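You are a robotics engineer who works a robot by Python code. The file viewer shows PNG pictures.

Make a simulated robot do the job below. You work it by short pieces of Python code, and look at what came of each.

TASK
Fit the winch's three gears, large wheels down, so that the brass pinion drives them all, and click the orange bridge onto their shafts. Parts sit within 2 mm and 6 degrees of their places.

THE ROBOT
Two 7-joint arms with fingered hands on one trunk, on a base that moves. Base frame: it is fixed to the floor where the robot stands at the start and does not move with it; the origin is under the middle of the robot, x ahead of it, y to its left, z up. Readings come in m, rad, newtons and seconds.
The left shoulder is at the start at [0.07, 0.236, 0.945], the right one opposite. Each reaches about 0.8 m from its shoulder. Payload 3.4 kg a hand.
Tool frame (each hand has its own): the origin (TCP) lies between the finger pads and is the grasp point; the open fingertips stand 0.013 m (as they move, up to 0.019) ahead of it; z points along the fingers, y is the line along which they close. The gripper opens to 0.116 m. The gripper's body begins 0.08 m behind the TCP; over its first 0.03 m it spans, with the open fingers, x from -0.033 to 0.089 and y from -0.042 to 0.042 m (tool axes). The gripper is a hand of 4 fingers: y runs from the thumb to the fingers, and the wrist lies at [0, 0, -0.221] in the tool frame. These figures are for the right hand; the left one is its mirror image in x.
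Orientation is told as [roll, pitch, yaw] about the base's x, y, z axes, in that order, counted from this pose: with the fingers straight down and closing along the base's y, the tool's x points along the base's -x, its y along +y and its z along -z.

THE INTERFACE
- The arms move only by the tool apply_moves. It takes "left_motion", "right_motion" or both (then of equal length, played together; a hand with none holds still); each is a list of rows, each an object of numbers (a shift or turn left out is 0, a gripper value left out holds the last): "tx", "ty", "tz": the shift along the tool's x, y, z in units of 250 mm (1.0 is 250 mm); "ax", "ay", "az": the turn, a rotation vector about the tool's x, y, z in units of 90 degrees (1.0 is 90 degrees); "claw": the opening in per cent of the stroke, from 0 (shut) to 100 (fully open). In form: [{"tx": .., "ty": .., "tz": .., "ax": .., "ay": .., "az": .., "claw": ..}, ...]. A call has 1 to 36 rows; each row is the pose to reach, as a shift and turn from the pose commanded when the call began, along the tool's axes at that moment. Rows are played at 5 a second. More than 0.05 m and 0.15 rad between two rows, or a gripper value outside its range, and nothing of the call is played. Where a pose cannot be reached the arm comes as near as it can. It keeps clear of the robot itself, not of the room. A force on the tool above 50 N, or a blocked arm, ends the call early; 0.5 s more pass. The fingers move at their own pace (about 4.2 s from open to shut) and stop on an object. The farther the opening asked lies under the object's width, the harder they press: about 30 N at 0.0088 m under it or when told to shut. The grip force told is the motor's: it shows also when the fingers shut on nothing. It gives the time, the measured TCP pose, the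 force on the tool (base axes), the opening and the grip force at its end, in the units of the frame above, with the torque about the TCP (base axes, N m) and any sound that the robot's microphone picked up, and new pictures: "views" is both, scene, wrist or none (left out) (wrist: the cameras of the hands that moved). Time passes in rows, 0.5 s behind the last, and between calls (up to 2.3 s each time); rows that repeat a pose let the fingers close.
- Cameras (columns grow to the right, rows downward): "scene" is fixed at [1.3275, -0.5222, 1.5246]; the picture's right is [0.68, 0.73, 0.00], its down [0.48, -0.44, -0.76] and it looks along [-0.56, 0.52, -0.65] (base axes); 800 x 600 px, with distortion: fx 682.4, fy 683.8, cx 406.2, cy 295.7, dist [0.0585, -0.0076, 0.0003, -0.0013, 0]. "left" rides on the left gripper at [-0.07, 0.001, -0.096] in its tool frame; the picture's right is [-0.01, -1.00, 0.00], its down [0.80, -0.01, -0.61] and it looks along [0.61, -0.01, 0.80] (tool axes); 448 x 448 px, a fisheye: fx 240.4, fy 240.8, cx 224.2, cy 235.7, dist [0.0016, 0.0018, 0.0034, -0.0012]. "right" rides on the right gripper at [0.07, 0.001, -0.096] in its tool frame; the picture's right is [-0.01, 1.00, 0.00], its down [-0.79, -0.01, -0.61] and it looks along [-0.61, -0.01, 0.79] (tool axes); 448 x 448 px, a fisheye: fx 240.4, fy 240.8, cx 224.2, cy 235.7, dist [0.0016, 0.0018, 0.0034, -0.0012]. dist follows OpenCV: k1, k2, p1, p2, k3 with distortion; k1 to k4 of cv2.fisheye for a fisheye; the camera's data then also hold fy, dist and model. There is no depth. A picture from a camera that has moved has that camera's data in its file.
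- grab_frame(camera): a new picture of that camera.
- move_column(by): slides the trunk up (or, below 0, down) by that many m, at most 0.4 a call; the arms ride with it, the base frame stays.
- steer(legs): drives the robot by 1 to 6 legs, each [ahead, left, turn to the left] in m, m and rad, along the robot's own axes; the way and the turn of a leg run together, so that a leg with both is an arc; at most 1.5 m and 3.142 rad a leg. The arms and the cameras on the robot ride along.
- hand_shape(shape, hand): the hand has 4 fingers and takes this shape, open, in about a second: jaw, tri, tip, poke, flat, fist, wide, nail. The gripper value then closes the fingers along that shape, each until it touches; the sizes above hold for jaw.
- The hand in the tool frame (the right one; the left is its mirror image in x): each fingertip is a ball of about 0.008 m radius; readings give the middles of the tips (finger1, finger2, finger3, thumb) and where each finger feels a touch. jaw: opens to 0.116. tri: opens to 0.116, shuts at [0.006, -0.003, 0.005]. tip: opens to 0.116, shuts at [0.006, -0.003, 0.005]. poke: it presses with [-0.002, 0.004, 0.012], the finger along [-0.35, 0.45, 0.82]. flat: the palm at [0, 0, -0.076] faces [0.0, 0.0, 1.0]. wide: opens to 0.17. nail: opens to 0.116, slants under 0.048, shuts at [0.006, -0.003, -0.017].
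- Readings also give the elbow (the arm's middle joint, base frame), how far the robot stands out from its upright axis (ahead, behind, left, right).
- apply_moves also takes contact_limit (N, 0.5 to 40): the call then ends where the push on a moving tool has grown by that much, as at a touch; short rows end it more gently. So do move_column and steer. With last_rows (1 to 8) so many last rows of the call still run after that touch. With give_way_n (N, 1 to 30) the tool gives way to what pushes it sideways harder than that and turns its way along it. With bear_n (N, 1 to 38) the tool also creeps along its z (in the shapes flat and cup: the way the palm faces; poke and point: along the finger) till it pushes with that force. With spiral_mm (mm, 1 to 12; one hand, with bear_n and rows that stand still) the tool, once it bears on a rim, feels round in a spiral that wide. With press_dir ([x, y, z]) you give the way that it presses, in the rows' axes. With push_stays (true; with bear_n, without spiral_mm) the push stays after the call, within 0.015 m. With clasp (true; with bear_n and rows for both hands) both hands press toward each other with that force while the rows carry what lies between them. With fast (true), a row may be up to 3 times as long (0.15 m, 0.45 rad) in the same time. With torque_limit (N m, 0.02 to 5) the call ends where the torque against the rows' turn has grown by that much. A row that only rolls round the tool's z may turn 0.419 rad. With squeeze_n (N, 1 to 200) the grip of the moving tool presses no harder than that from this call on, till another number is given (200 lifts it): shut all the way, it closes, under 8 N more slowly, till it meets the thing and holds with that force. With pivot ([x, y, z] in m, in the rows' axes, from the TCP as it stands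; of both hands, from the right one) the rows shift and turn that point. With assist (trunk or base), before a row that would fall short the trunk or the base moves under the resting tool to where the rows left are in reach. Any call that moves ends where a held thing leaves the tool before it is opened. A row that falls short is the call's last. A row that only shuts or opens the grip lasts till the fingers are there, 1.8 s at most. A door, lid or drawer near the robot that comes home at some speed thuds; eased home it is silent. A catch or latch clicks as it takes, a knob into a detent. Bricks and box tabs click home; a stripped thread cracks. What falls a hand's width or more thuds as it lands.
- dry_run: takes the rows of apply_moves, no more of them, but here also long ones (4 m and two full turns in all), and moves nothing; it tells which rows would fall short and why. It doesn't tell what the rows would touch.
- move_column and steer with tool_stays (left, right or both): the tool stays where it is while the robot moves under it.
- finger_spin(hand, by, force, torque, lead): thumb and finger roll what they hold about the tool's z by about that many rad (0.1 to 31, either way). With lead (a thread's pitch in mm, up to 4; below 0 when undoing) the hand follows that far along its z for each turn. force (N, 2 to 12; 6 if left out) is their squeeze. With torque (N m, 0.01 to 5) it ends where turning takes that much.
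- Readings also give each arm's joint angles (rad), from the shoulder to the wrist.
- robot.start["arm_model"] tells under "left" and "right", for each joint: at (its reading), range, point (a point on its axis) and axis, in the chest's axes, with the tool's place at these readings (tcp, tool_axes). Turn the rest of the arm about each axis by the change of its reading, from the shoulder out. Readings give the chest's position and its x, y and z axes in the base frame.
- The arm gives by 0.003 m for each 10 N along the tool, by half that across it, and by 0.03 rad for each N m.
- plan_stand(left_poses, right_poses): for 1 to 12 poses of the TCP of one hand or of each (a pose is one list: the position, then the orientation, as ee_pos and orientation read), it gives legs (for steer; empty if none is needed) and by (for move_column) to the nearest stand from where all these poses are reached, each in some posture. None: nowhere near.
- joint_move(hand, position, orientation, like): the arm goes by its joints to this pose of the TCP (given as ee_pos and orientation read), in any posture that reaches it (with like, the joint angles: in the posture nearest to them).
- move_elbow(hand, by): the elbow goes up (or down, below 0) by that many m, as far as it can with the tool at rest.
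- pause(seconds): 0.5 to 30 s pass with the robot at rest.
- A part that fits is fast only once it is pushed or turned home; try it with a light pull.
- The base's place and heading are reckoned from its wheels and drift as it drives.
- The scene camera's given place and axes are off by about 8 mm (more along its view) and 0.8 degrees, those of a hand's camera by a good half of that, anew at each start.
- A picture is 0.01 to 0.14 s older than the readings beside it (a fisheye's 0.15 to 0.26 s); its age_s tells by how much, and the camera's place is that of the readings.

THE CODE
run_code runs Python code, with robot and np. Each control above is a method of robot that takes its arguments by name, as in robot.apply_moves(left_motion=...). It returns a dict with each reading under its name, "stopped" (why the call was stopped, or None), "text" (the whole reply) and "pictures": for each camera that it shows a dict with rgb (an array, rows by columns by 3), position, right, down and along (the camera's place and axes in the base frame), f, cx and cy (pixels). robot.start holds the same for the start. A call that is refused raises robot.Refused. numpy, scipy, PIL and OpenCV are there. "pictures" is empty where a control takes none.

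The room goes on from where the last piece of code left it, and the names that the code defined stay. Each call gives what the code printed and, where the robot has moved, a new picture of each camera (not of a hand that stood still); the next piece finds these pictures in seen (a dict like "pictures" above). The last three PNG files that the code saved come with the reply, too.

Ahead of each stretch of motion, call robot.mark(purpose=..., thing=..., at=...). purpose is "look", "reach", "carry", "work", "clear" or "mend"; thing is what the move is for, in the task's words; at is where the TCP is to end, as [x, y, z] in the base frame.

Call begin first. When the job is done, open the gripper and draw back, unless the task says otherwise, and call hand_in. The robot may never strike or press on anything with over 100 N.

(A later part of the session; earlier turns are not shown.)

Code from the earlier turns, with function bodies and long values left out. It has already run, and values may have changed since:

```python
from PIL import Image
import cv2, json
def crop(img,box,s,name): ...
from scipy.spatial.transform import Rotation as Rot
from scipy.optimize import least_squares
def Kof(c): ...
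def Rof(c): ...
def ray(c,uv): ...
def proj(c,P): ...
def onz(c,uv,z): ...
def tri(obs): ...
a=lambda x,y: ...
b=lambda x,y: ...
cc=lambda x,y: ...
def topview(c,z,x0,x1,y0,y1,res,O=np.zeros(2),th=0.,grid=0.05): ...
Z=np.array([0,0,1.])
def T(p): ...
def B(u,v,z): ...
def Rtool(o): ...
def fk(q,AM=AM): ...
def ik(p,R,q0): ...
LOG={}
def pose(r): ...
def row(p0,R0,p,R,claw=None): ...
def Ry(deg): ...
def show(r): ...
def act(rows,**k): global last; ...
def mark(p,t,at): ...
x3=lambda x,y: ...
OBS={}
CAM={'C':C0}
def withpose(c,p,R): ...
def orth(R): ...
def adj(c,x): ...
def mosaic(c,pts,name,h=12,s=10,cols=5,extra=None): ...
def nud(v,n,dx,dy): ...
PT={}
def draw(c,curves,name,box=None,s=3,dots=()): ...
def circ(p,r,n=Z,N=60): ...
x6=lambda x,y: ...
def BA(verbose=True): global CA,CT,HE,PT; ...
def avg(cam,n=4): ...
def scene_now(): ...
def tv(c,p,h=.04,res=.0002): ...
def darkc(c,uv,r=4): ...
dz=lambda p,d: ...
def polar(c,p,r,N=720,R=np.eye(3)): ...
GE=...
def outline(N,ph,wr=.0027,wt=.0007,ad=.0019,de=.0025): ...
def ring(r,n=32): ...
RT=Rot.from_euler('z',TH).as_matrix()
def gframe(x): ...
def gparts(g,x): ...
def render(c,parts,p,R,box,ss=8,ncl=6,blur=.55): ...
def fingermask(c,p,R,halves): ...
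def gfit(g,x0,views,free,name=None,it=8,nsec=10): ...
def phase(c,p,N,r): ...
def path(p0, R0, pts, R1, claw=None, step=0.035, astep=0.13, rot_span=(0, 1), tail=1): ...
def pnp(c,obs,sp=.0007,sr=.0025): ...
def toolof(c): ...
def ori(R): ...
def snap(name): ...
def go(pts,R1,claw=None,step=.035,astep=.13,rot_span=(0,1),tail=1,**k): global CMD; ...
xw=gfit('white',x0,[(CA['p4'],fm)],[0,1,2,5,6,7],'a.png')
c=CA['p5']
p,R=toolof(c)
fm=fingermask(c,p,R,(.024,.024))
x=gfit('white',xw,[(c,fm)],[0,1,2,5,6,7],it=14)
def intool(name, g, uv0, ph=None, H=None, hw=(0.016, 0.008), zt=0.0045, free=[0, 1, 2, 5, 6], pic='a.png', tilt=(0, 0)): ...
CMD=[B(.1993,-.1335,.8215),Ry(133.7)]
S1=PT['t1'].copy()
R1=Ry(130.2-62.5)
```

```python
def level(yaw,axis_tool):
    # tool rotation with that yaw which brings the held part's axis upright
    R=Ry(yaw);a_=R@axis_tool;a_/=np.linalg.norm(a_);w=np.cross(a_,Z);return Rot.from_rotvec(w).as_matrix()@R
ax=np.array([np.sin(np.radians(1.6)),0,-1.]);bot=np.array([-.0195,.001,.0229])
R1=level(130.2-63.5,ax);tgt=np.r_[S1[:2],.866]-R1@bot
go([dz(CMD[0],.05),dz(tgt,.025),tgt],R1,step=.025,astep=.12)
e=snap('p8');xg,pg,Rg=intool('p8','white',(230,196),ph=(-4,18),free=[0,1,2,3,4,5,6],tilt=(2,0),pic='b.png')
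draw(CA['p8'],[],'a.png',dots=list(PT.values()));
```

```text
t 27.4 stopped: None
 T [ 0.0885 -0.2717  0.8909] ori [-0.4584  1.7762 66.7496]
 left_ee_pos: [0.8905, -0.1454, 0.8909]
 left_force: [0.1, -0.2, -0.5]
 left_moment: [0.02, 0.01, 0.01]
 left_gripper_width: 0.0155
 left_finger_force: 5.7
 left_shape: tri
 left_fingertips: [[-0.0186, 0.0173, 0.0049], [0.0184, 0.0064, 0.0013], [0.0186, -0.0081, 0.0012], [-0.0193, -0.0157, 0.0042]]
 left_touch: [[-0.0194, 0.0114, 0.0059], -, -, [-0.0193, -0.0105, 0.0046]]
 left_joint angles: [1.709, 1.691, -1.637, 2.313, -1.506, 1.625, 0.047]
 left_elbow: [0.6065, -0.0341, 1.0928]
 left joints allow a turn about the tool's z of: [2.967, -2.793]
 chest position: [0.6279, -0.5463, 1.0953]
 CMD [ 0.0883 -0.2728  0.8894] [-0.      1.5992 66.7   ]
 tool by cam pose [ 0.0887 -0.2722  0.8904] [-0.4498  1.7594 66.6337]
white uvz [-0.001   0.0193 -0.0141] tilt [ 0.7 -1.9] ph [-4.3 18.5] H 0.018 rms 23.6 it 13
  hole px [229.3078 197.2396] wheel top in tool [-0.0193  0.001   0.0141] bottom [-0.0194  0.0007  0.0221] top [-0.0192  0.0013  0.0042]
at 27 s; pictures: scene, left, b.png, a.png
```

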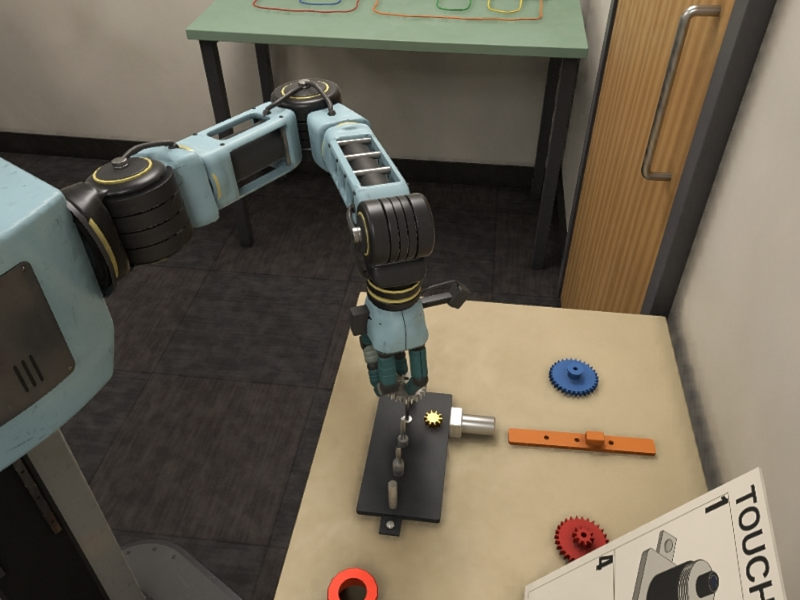

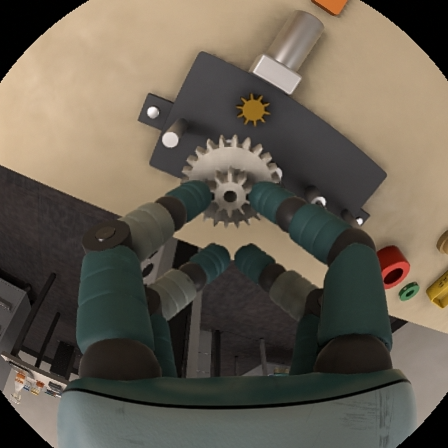

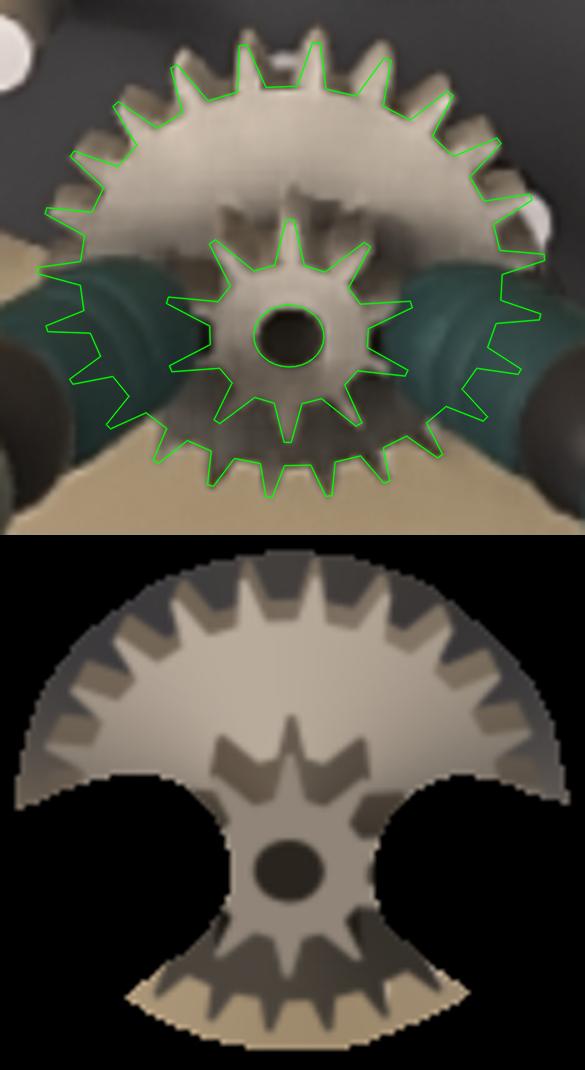

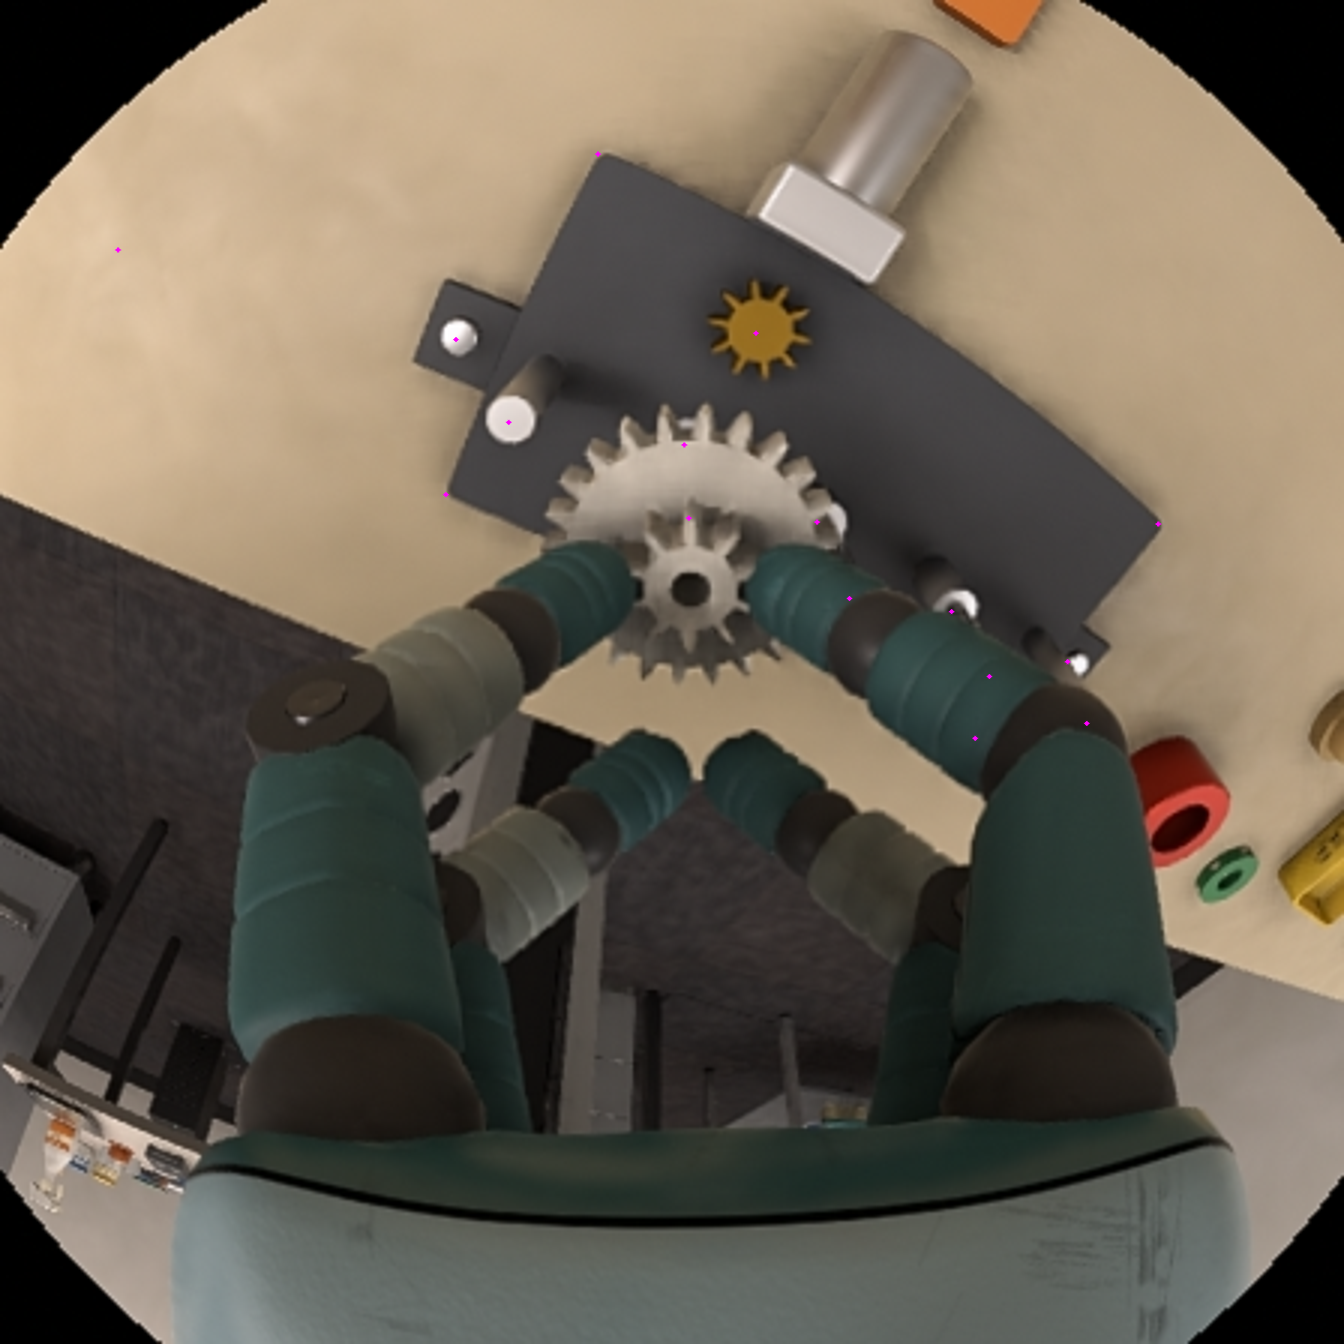

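```python
def disc(c,p,r,sign=1,arc=None,rng=.0022):
    # centre (px) of a level disc, by its edge
    p=np.array(p,float);g=cv2.GaussianBlur(c['rgb'].astype(np.float32).sum(2),(0,0),.5)
    for _ in range(4):
        t=np.linspace(0,2*np.pi,48,endpoint=False);rs=np.linspace(r-rng,r+rng,45)
        P=p+rs[None,:,None]*np.c_[np.cos(t),np.sin(t),0*t][:,None,:];uv=proj(c,P.reshape(-1,3)).reshape(48,45,2).astype(np.float32)
        from scipy.ndimage import map_coordinates
        s=map_coordinates(g,[uv[...,1],uv[...,0]],order=3);d=-sign*np.gradient(s,axis=1);k=d.argmax(1);w=d.max(1);w=np.clip(w/np.median(w),0,1)
        A=np.c_[np.cos(t),np.sin(t),np.ones(48)]
        sol=least_squares(lambda x:w*(A@x-rs[k]*1000)/.2,[0,0,r*1000],loss='cauchy').x/1000
        p[:2]+=sol[:2];r=sol[2];rng=min(rng,.0015)
    return proj(c,p)
c=CA['p8']
xp8=gfit('pin',list(T(onz(c,x3(760,329),PT['pin'][2])))+[0,0,-.02,0,.008],[(c,None)],[0,1,5])
OBS['p8']=dict(pin=proj(c,gframe(xp8)[0]),postA=disc(c,PT['postA'],.0055),scA=disc(c,PT['scA'],.005),k1=x3(446,492),k2=x3(601,150),k3=x3(1163,522),c3=x3(956,608))
mosaic(c,OBS['p8'],'a.png',cols=4)
BA()
p,R=toolof(CA['p8']);print(T(p),ori(R));print('gear wheel top',T(p+R@pg),'bottom',T(p+R@(pg-.008*Rg[:,2])),'axis',RT.T@R@Rg[:,2],'shaft',T(PT['t1']))
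Cn=scene_now();draw(Cn,[circ(p+R@pg,.0259,R@Rg[:,2]),circ(p+R@(pg-.008*Rg[:,2]),.0259,R@Rg[:,2])],'b.png',(370,355,450,445),12,dots=[PT['t1'],PT['c1']]);
```

```text
pin uvz [ 0.1399 -0.2646  0.8161] tilt [0. 0.] ph [-0.8  0. ] H 0.008 rms 9.3 it 4
cost 23.4476393725908 HE [-0.0034 -0.0011 -0.0013  0.01   -0.0037 -0.0005] sd [0.0004 0.0004 0.0012 0.0023 0.0027 0.0032] cam in tool [-0.0711  0.0039 -0.0964]
C [-0.0031  0.0021  0.0119 -0.004  -0.0001  0.0068] {'k1': 0.8}
p1 [ 0.0005 -0.0004  0.0002  0.0009  0.0033  0.0015] {'k1': 0.6, 'k2': 0.5, 'k3': 0.6}
p2 [-0.0005  0.0001 -0.0005 -0.0003 -0.0003  0.0019] {'k1': 0.8, 'k2': 0.8, 'k4': 0.5}
p3 [-0.0003 -0.0002  0.0012  0.0016 -0.0014 -0.0038] {}
p0 [-0.0001 -0.0002 -0.0001  0.0014 -0.0003 -0.0011] {'postA': 1.2, 'postB': 0.9, 'scB': 0.6}
p4 [ 0.0004  0.0005 -0.0012 -0.0016  0.0003 -0.0004] {'k2': 1.0}
p8 [-0.0002  0.0001  0.0003 -0.0007 -0.0018  0.0011] {}
blue [ 0.3277 -0.1582  0.8189]
c1 [ 0.105  -0.2637  0.809 ]
c2 [ 0.1048 -0.3018  0.8167]
c3 [ 0.1042 -0.3445  0.8262]
h1 [ 0.2857 -0.27    0.8039]
h2 [ 0.3241 -0.2693  0.8039]
h3 [ 0.3665 -0.2683  0.8039]
k1 [ 0.0644 -0.2119  0.8055]
k2 [ 0.1614 -0.213   0.8055]
k3 [ 0.1592 -0.4023  0.8055]
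k4 [ 0.0619 -0.4014  0.8055]
pin [ 0.1391 -0.2644  0.8161]
postA [ 0.1055 -0.2242  0.8484]
postB [ 0.1036 -0.3901  0.8484]
red [ 0.3191 -0.4085  0.8161]
scA [ 0.1054 -0.2002  0.8045]
scB [ 0.1028 -0.4129  0.8024]
t1 [ 0.105  -0.2637  0.8558]
t2 [ 0.1047 -0.3018  0.8559]
t3 [ 0.1042 -0.3445  0.8558]
tc [-0.002  -0.0038  0.7956]
w0 [ 0.104  -0.1011  0.8164]
w1 [ 0.1978 -0.1144  0.8159]
[ 0.0881 -0.272   0.8902] [-0.4065  1.7987 66.5211]
gear wheel top [ 0.1047 -0.2628  0.8755] bottom [ 0.1047 -0.2632  0.8675] axis [-0.0012  0.0449  0.999 ] shaft [ 0.105  -0.2637  0.8558]
at 27 s; pictures: a.png, b.png
```

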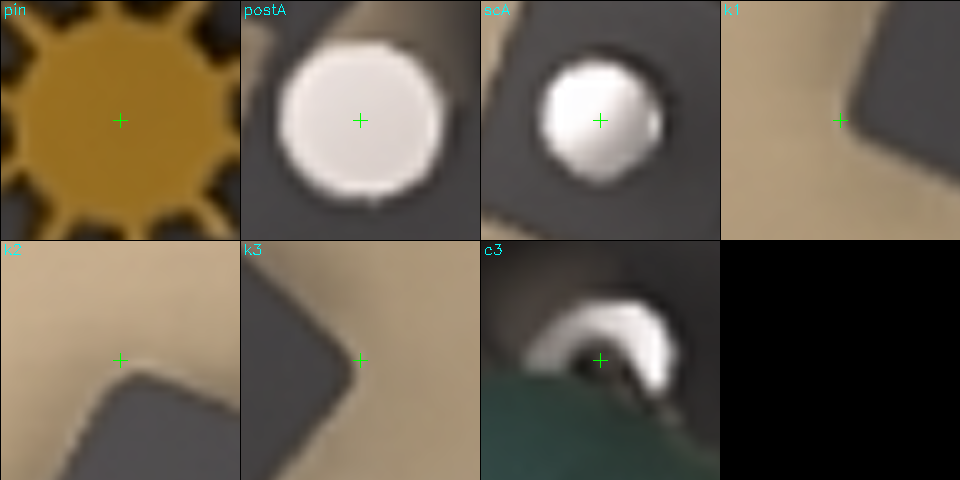

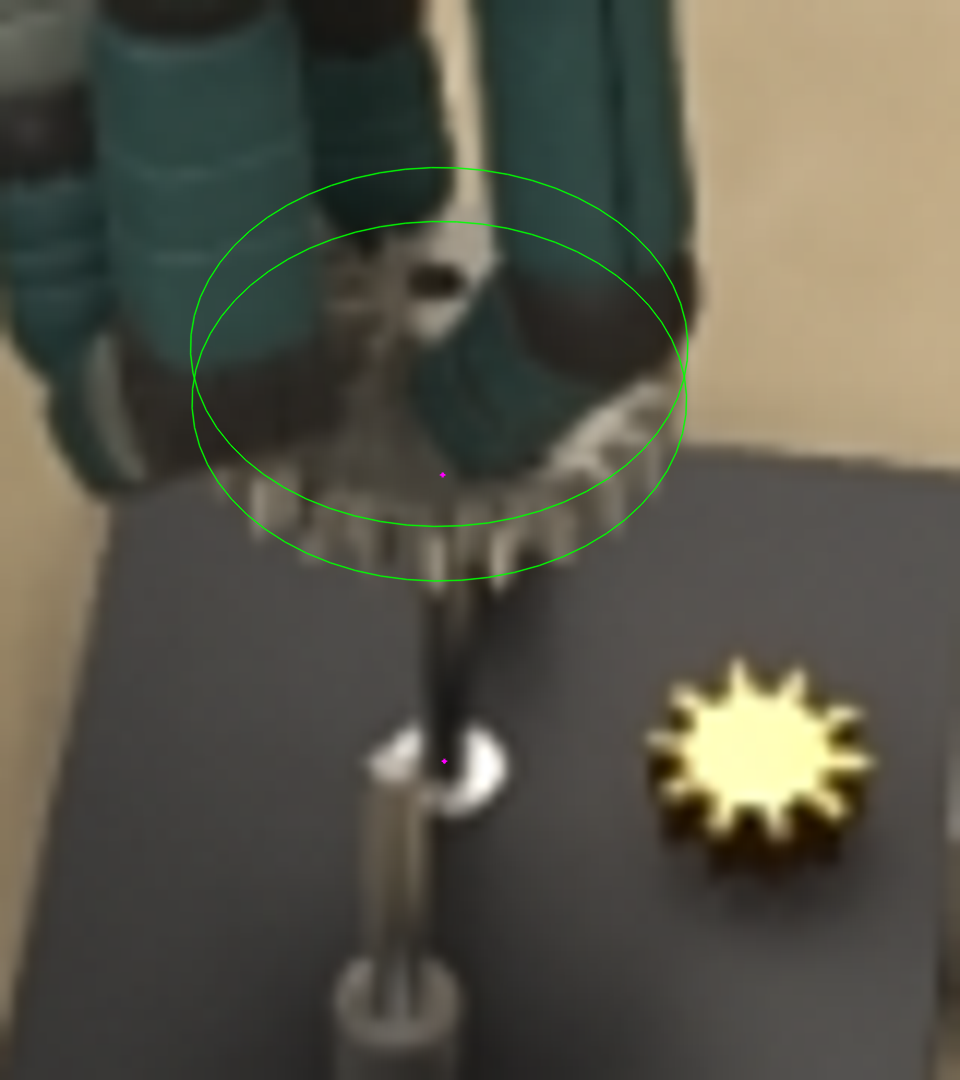

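```python
def descend(pc,Rc,pt_tool,xy,R1,zs,nblend=3,claw=None,**k):
    # pc,Rc: tool as seen; carries the tool point pt_tool down the vertical through xy
    global CMD
    q0=pc+Rc@pt_tool;w=Rot.from_matrix(Rc.T@R1).as_rotvec();rows=[]
    for i,z in enumerate(zs):
        f=min(1,(i+1)/nblend);R=Rc@Rot.from_rotvec(w*f).as_matrix();q=np.r_[q0[:2]+f*(np.array(xy[:2])-q0[:2]),z];p=q-R@pt_tool;rows.append(row(pc,Rc,p,R,claw))
    r=act(rows,**k);CMD=[p,R] if not r['stopped'] else list(pose(r));return r
bot=pg-.008*Rg[:,2];ax=np.array([np.sin(np.radians(1.2)),np.sin(np.radians(1.1)),-1.]);print(Rg[:,2],ax)
R1=level(130.2-64,ax)
descend(p,R,bot,PT['t1'],R1,[.8655,.863,.861]+list(np.arange(.8595,.850,-.0013))+list(np.arange(.848,.8299,-.003))+[.829,.829],contact_limit=3.)
e=snap('p9');draw(CA['p9'],[],'a.png',(100,80,360,300),5,dots=[PT[n] for n in ('pin','postA','t1','t2','t3')]);
```

```text
[ 0.0125  0.0337 -0.9994] [ 0.0209  0.0192 -1.    ]
t 32.2 stopped: None
 T [ 0.0888 -0.2733  0.8513] ori [ 0.974   0.974  66.1193]
 left_ee_pos: [0.8917, -0.1464, 0.8513]
 left_force: [-1.3, 0.3, 0.9]
 left_moment: [0.02, 0.02, 0.0]
 left_gripper_width: 0.0152
 left_finger_force: 5.3
 left_shape: tri
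 left_fingertips: [[-0.0192, 0.0172, 0.0047], [0.0184, 0.0064, 0.0013], [0.0186, -0.0081, 0.0012], [-0.0192, -0.0144, 0.0035]]
 left_touch: [[-0.0185, 0.0118, 0.0055], -, -, [-0.019, -0.0094, 0.0057]]
 left_joint angles: [1.62, 1.66, -1.696, 2.307, -1.611, 1.531, 0.063]
 left_elbow: [0.6114, -0.0306, 1.0922]
 left joints allow a turn about the tool's z of: [2.967, -2.793]
 chest position: [0.6277, -0.5462, 1.0953]
 tool by cam pose [ 0.0898 -0.2734  0.8512] [ 1.0085  0.8387 66.239 ]
at 32 s; pictures: scene, left, a.png
```

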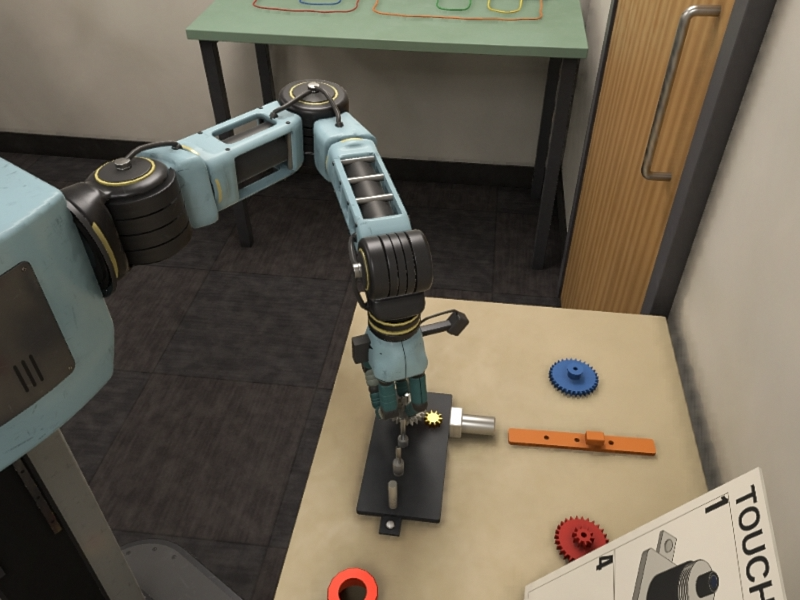

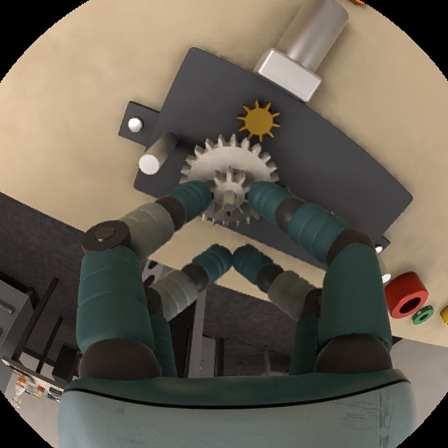

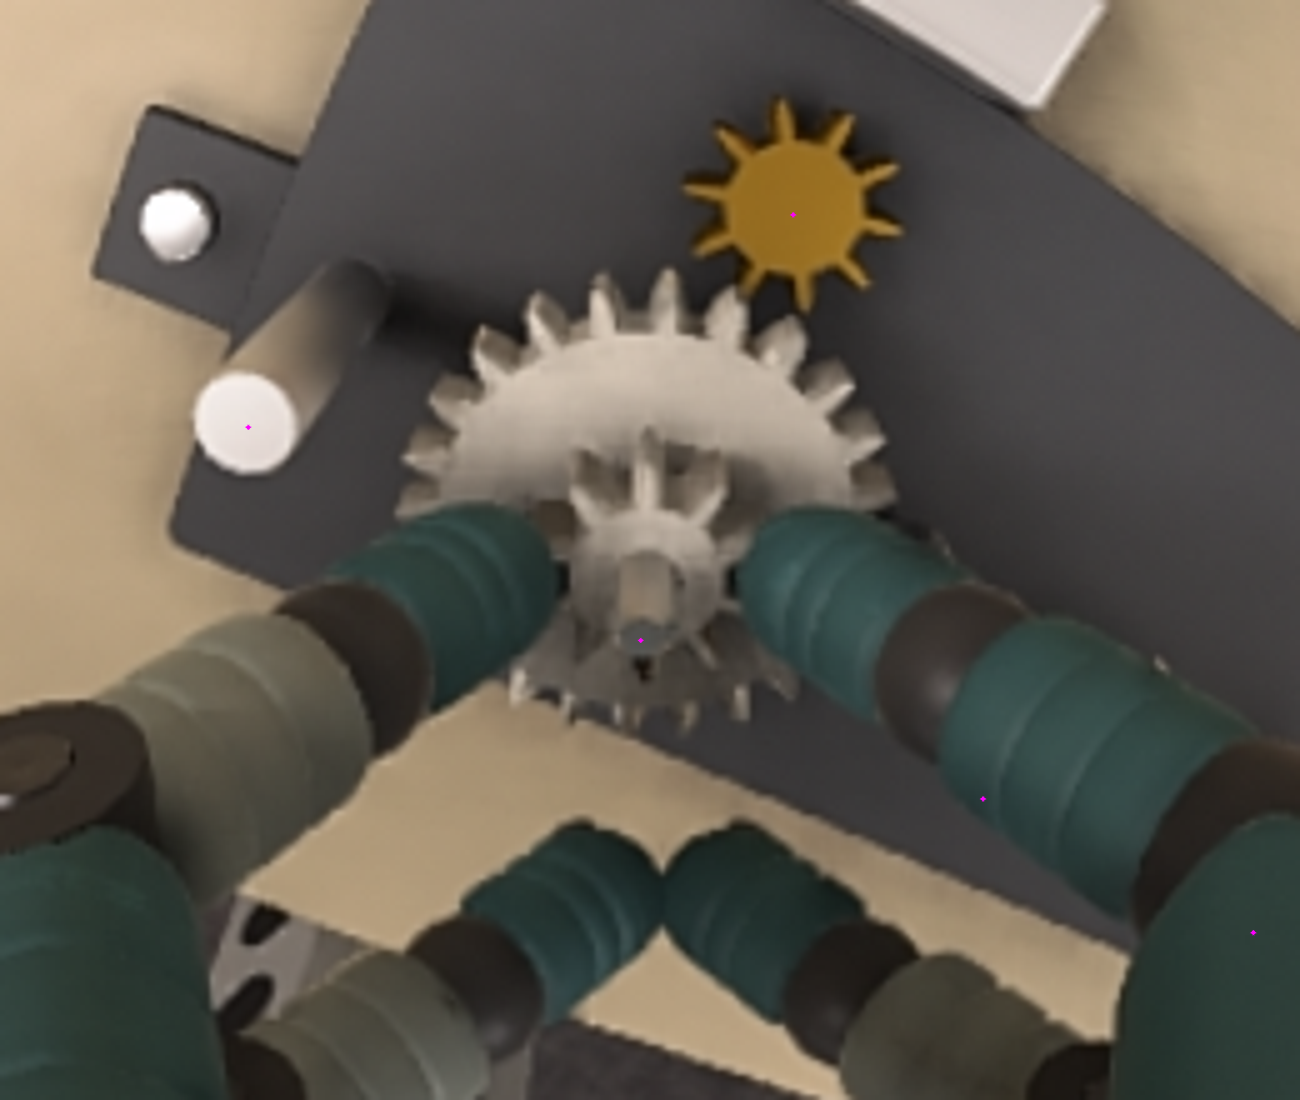

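```python
descend(CMD[0],CMD[1],bot,PT['t1']+np.array([-.0002,0,0]),R1,[.8265,.8235,.8205,.818,.8165,.815,.8135,.812,.8105,.8093,.8083,.8073,.8063,.8055,.8055],contact_limit=3.)
e=snap('p10');draw(CA['p10'],[],'a.png',(100,80,360,300),5,dots=[PT[n] for n in ('pin','postA','t1','t2','t3')]);
p,R=toolof(CA['p10']);print(T(p+R@bot))
```

```text
t 35.2 stopped: stopped in row 12 (left hand): the force on the tool changed by as much as was asked; the commanded pose now lies on the row's line, as far along as the tool got
 T [ 0.0886 -0.2731  0.835 ] ori [ 0.974   0.974  66.1193]
 left_ee_pos: [0.8915, -0.1464, 0.835]
 left_force: [0.1, 0.0, 0.5]
 left_moment: [0.0, -0.01, 0.0]
 left_gripper_width: 0.0169
 left_finger_force: 2.2
 left_shape: tri
 left_fingertips: [[-0.0189, 0.0177, 0.0051], [0.0192, 0.0121, 0.0044], [0.0195, -0.0139, 0.0032], [-0.0185, -0.016, 0.0035]]
 left_touch: [[-0.0191, 0.0115, 0.0054], -, -, [-0.0185, -0.0099, 0.0056]]
 left_joint angles: [1.578, 1.653, -1.723, 2.3, -1.653, 1.478, 0.065]
 left_elbow: [0.6142, -0.0322, 1.0906]
 left joints allow a turn about the tool's z of: [2.967, -2.793]
 chest position: [0.6278, -0.5463, 1.0952]
 stopped in row 12 (left hand): the force on the tool changed by as much as was asked; the commanded pose now lies on the row's line, as far along as the tool got
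 tool by cam pose [ 0.0888 -0.2734  0.8324] [ 1.1215  0.8026 66.1051]
[ 0.1055 -0.264   0.81  ]
at 35 s; pictures: scene, left, a.png
```

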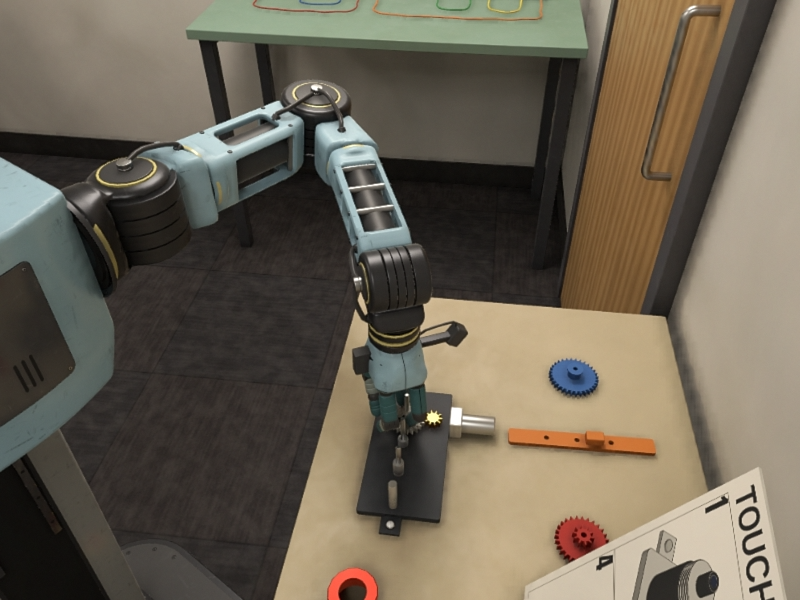

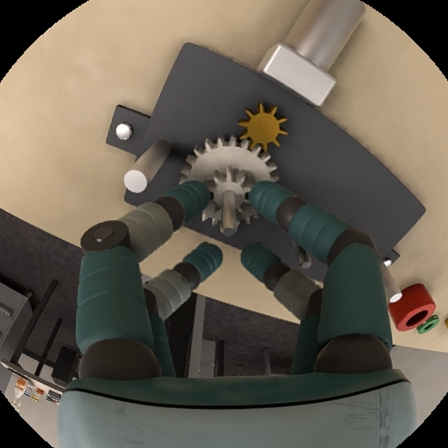

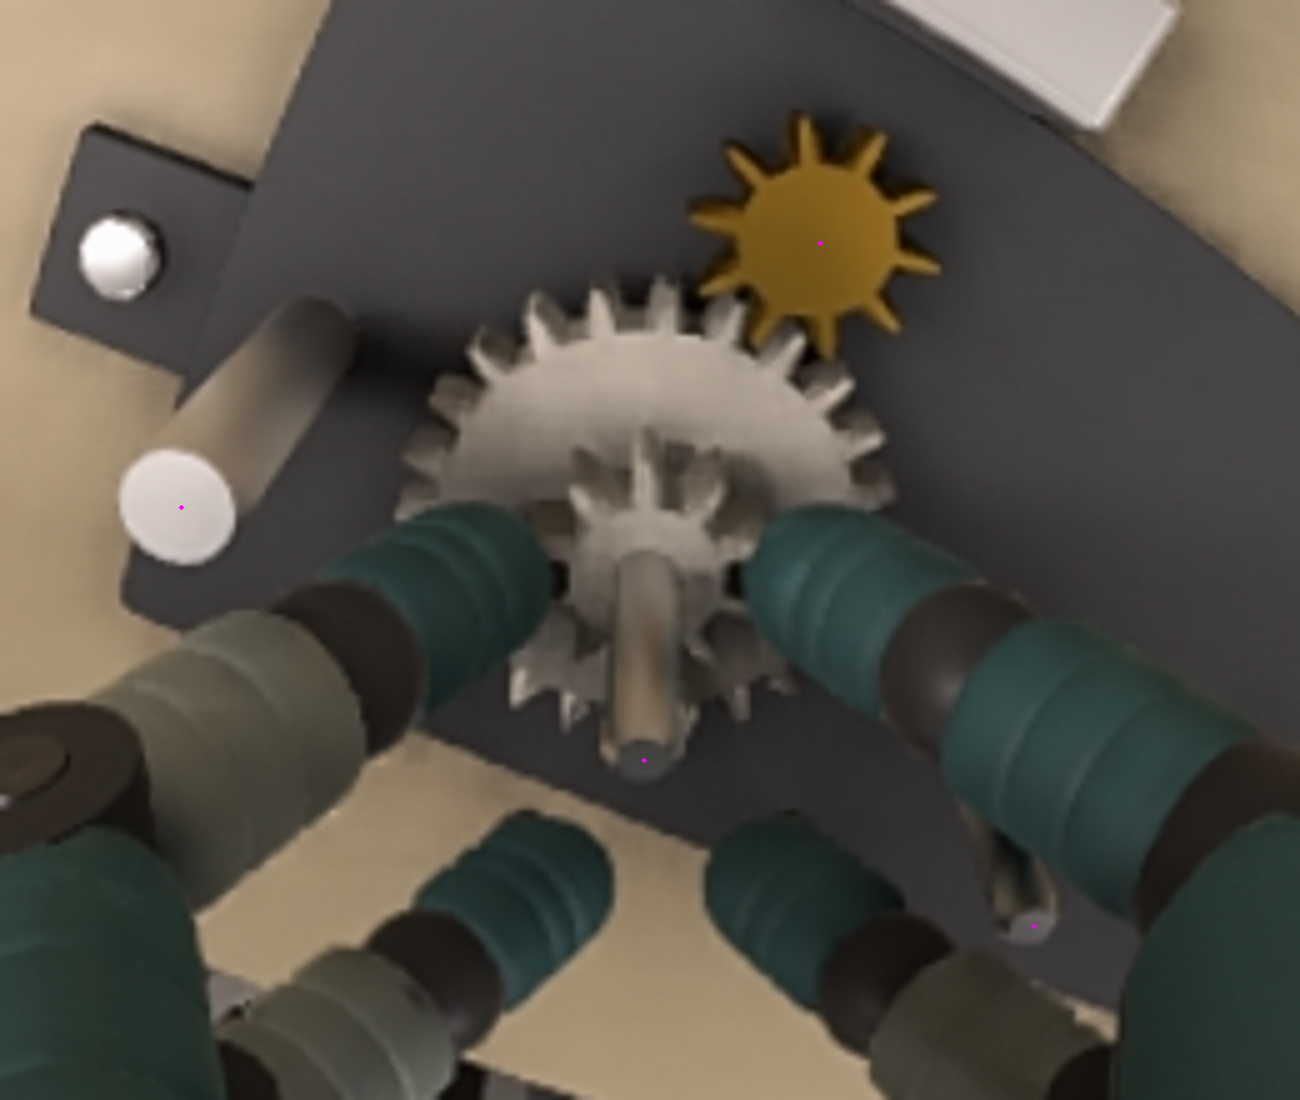

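```python
CMD=[B(.0887,-.2732,.8328),R1]
mark('clear','white gear',dz(CMD[0],.06))
rows=[dict(claw=25.)]+path(CMD[0],CMD[1],[dz(CMD[0],.06)],R1,step=.016);act(rows);CMD[0]=dz(CMD[0],.06)
e=snap('p11');c=CA['p11'];draw(c,[],'a.png',(100,60,380,300),5,dots=list(PT.values()))
print('card',T(onz(CA['p1'],x3(1112,548),.798)),T(onz(CA['p1'],x3(1333,402),.798)))
m=np.zeros((600,800),np.uint8);cv2.fillPoly(m,[np.array([(523,585),(759,465),(799,599),(523,599)])],1);CARD=m>0
w=T(PT['red']);Cs=dict(CA['C']);Cs['rgb']=LOG['p4']['C']['rgb']
xr=gfit('red',[w[0],w[1],w[2]-.010,0,0,phase(CA['p1'],dz(PT['red'],-.010),28,.027),phase(Cs,PT['red'],10,.0095),.018],[(CA['p1'],None),(Cs,CARD)],[0,1,2,5,6],'b.png',it=12)
print(darkc(e['C'],OBS['C']['red']),OBS['C']['red'])
```

```text
t 37.6 stopped: None
 T [ 0.0882 -0.2734  0.8923] ori [ 0.974   0.974  66.1193]
 left_ee_pos: [0.8914, -0.1469, 0.8923]
 left_force: [0.0, 0.2, 0.6]
 left_moment: [0.02, -0.01, -0.03]
 left_gripper_width: 0.0283
 left_finger_force: 0.1
 left_shape: tri
 left_fingertips: [[-0.0192, 0.0228, 0.0057], [0.0189, 0.0229, 0.0047], [0.0181, -0.0224, 0.0039], [-0.0181, -0.0227, 0.0054]]
 left_joint angles: [1.658, 1.658, -1.583, 2.309, -1.511, 1.646, 0.066]
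 left_elbow: [0.6134, -0.0303, 1.0961]
 left joints allow a turn about the tool's z of: [2.967, -2.793]
 chest position: [0.6279, -0.5463, 1.0953]
 tool by cam pose [ 0.0878 -0.2729  0.8923] [ 1.0832  0.8642 66.1858]
card [ 0.2591 -0.4727  0.798 ] [ 0.4504 -0.4948  0.798 ]
red uvz [ 0.3191 -0.4085  0.8063] tilt [0. 0.] ph [ -5.2 -11.4] H 0.018 rms 7.3 it 2
[583.3178 534.4237] (583.1666666666667, 534.5)
at 38 s; pictures: scene, left, a.png, b.png
```

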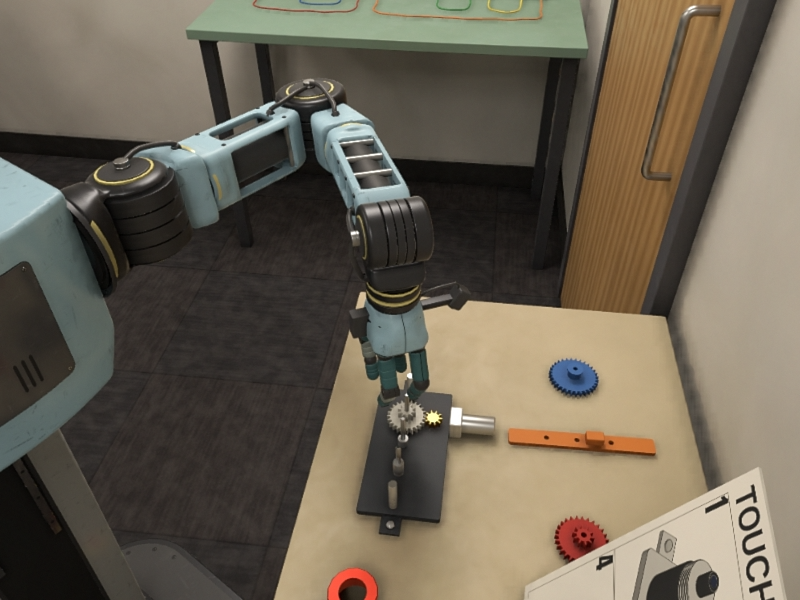

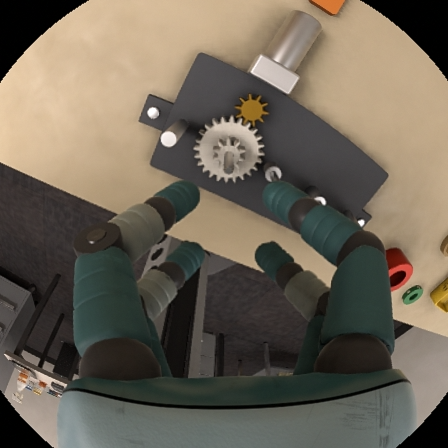

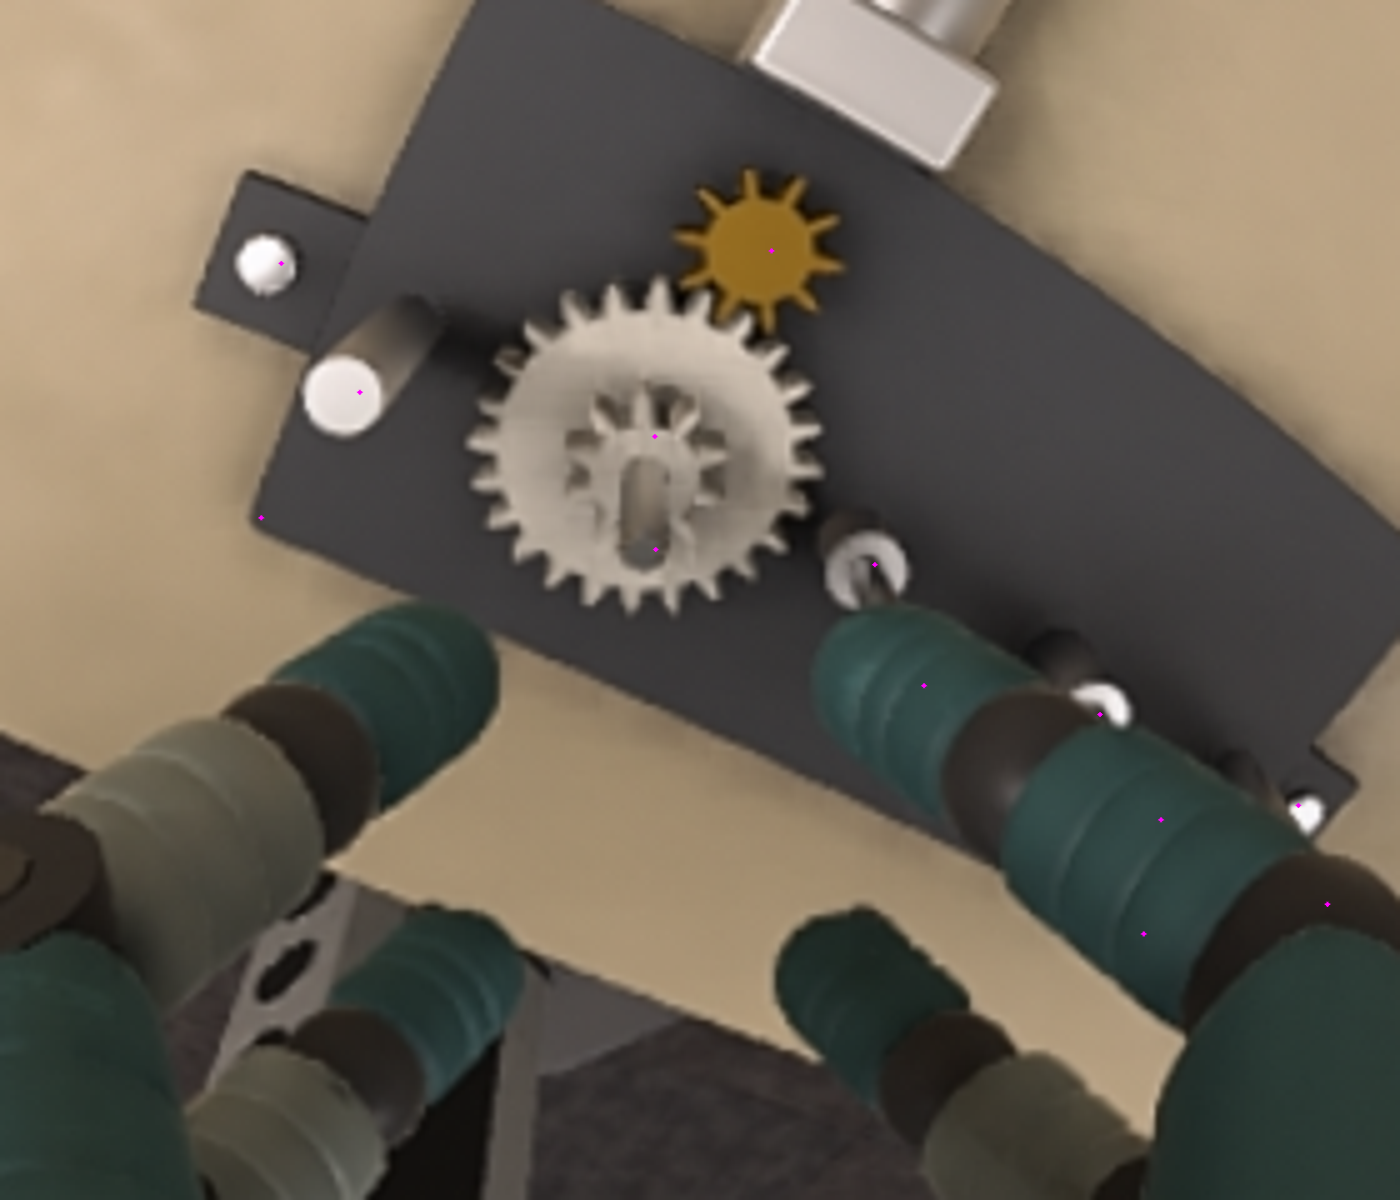

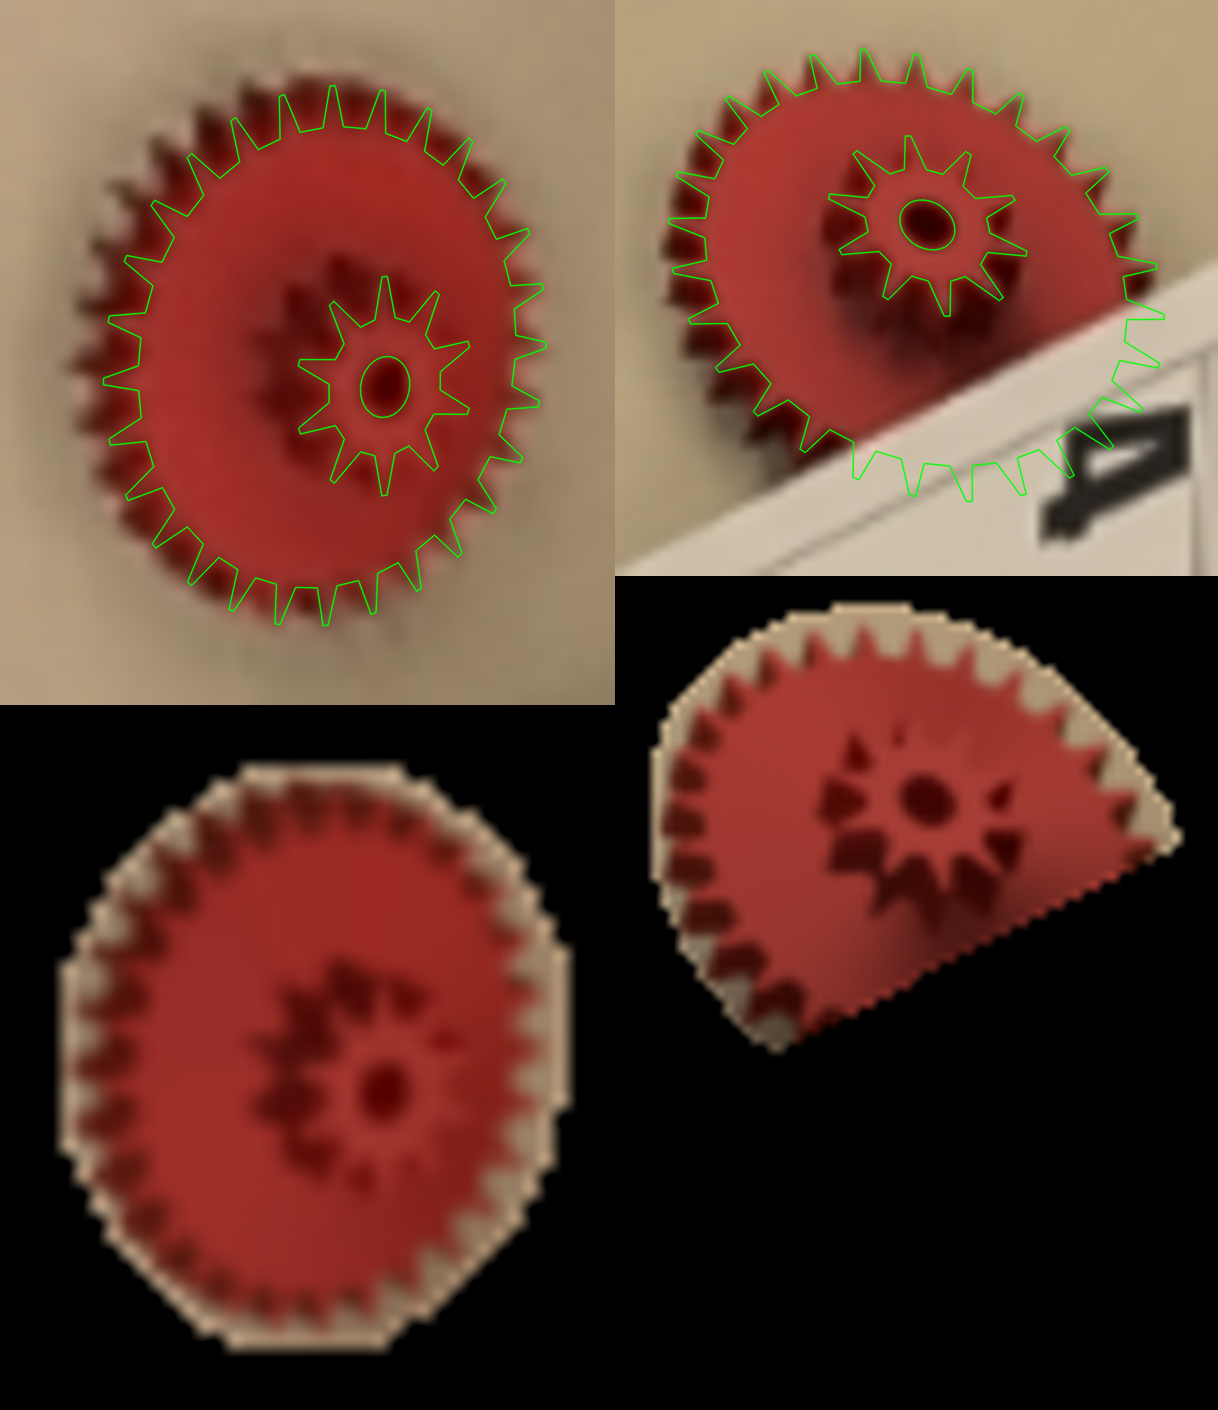

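```python
ims=[]
for k,key in (('p1','p1'),('p4','p4'),('p8','p8'),('p0','p0')):
    p,R=toolof(CA[k]);c=dict(CA['C']);c['rgb']=LOG[k]['C']['rgb']
    X=(.033,.05);Y=(-.01,.01);Zs=(-.14,-.10);cur=[]
    for z in Zs: cur.append(np.array([p+R@np.array([x,y,z]) for x,y in((X[0],Y[0]),(X[1],Y[0]),(X[1],Y[1]),(X[0],Y[1]),(X[0],Y[0]))]))
    for y in Y: cur.append(np.array([p+R@np.array([X[1],y,z]) for z in Zs]))
    q=p+R@np.array([0,0,-.221]);cur.append(circ(q,.05,q-c['position']))
    u,v=proj(c,p+R@np.array([0,0,-.13])).astype(int);v=max(v,110)
    ims.append(draw(c,cur,None,(u-100,v-110,u+100,v+110),3))
Image.fromarray(np.vstack([np.hstack(ims[:2]),np.hstack(ims[2:])])).save('a.png')
# card's left edge: the planes through it seen from two cameras
n1=np.cross(ray(CA['C'],(526,586)),ray(CA['C'],(759,467)));n2=np.cross(ray(CA['p1'],x3(1112,548)),ray(CA['p1'],x3(1340,596)))
for z in (.798,.87,.92,.97,1.02,1.06):
    print(T(np.linalg.solve(np.array([n1,n2,Z]),[n1@CA['C']['position'],n2@CA['p1']['position'],z])))
```

```text
[ 0.2541 -0.4671  0.798 ]
[ 0.2943 -0.4726  0.87  ]
[ 0.3223 -0.4764  0.92  ]
[ 0.3503 -0.4802  0.97  ]
[ 0.3783 -0.484   1.02  ]
[ 0.4006 -0.487   1.06  ]
at 38 s; pictures: a.png
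```

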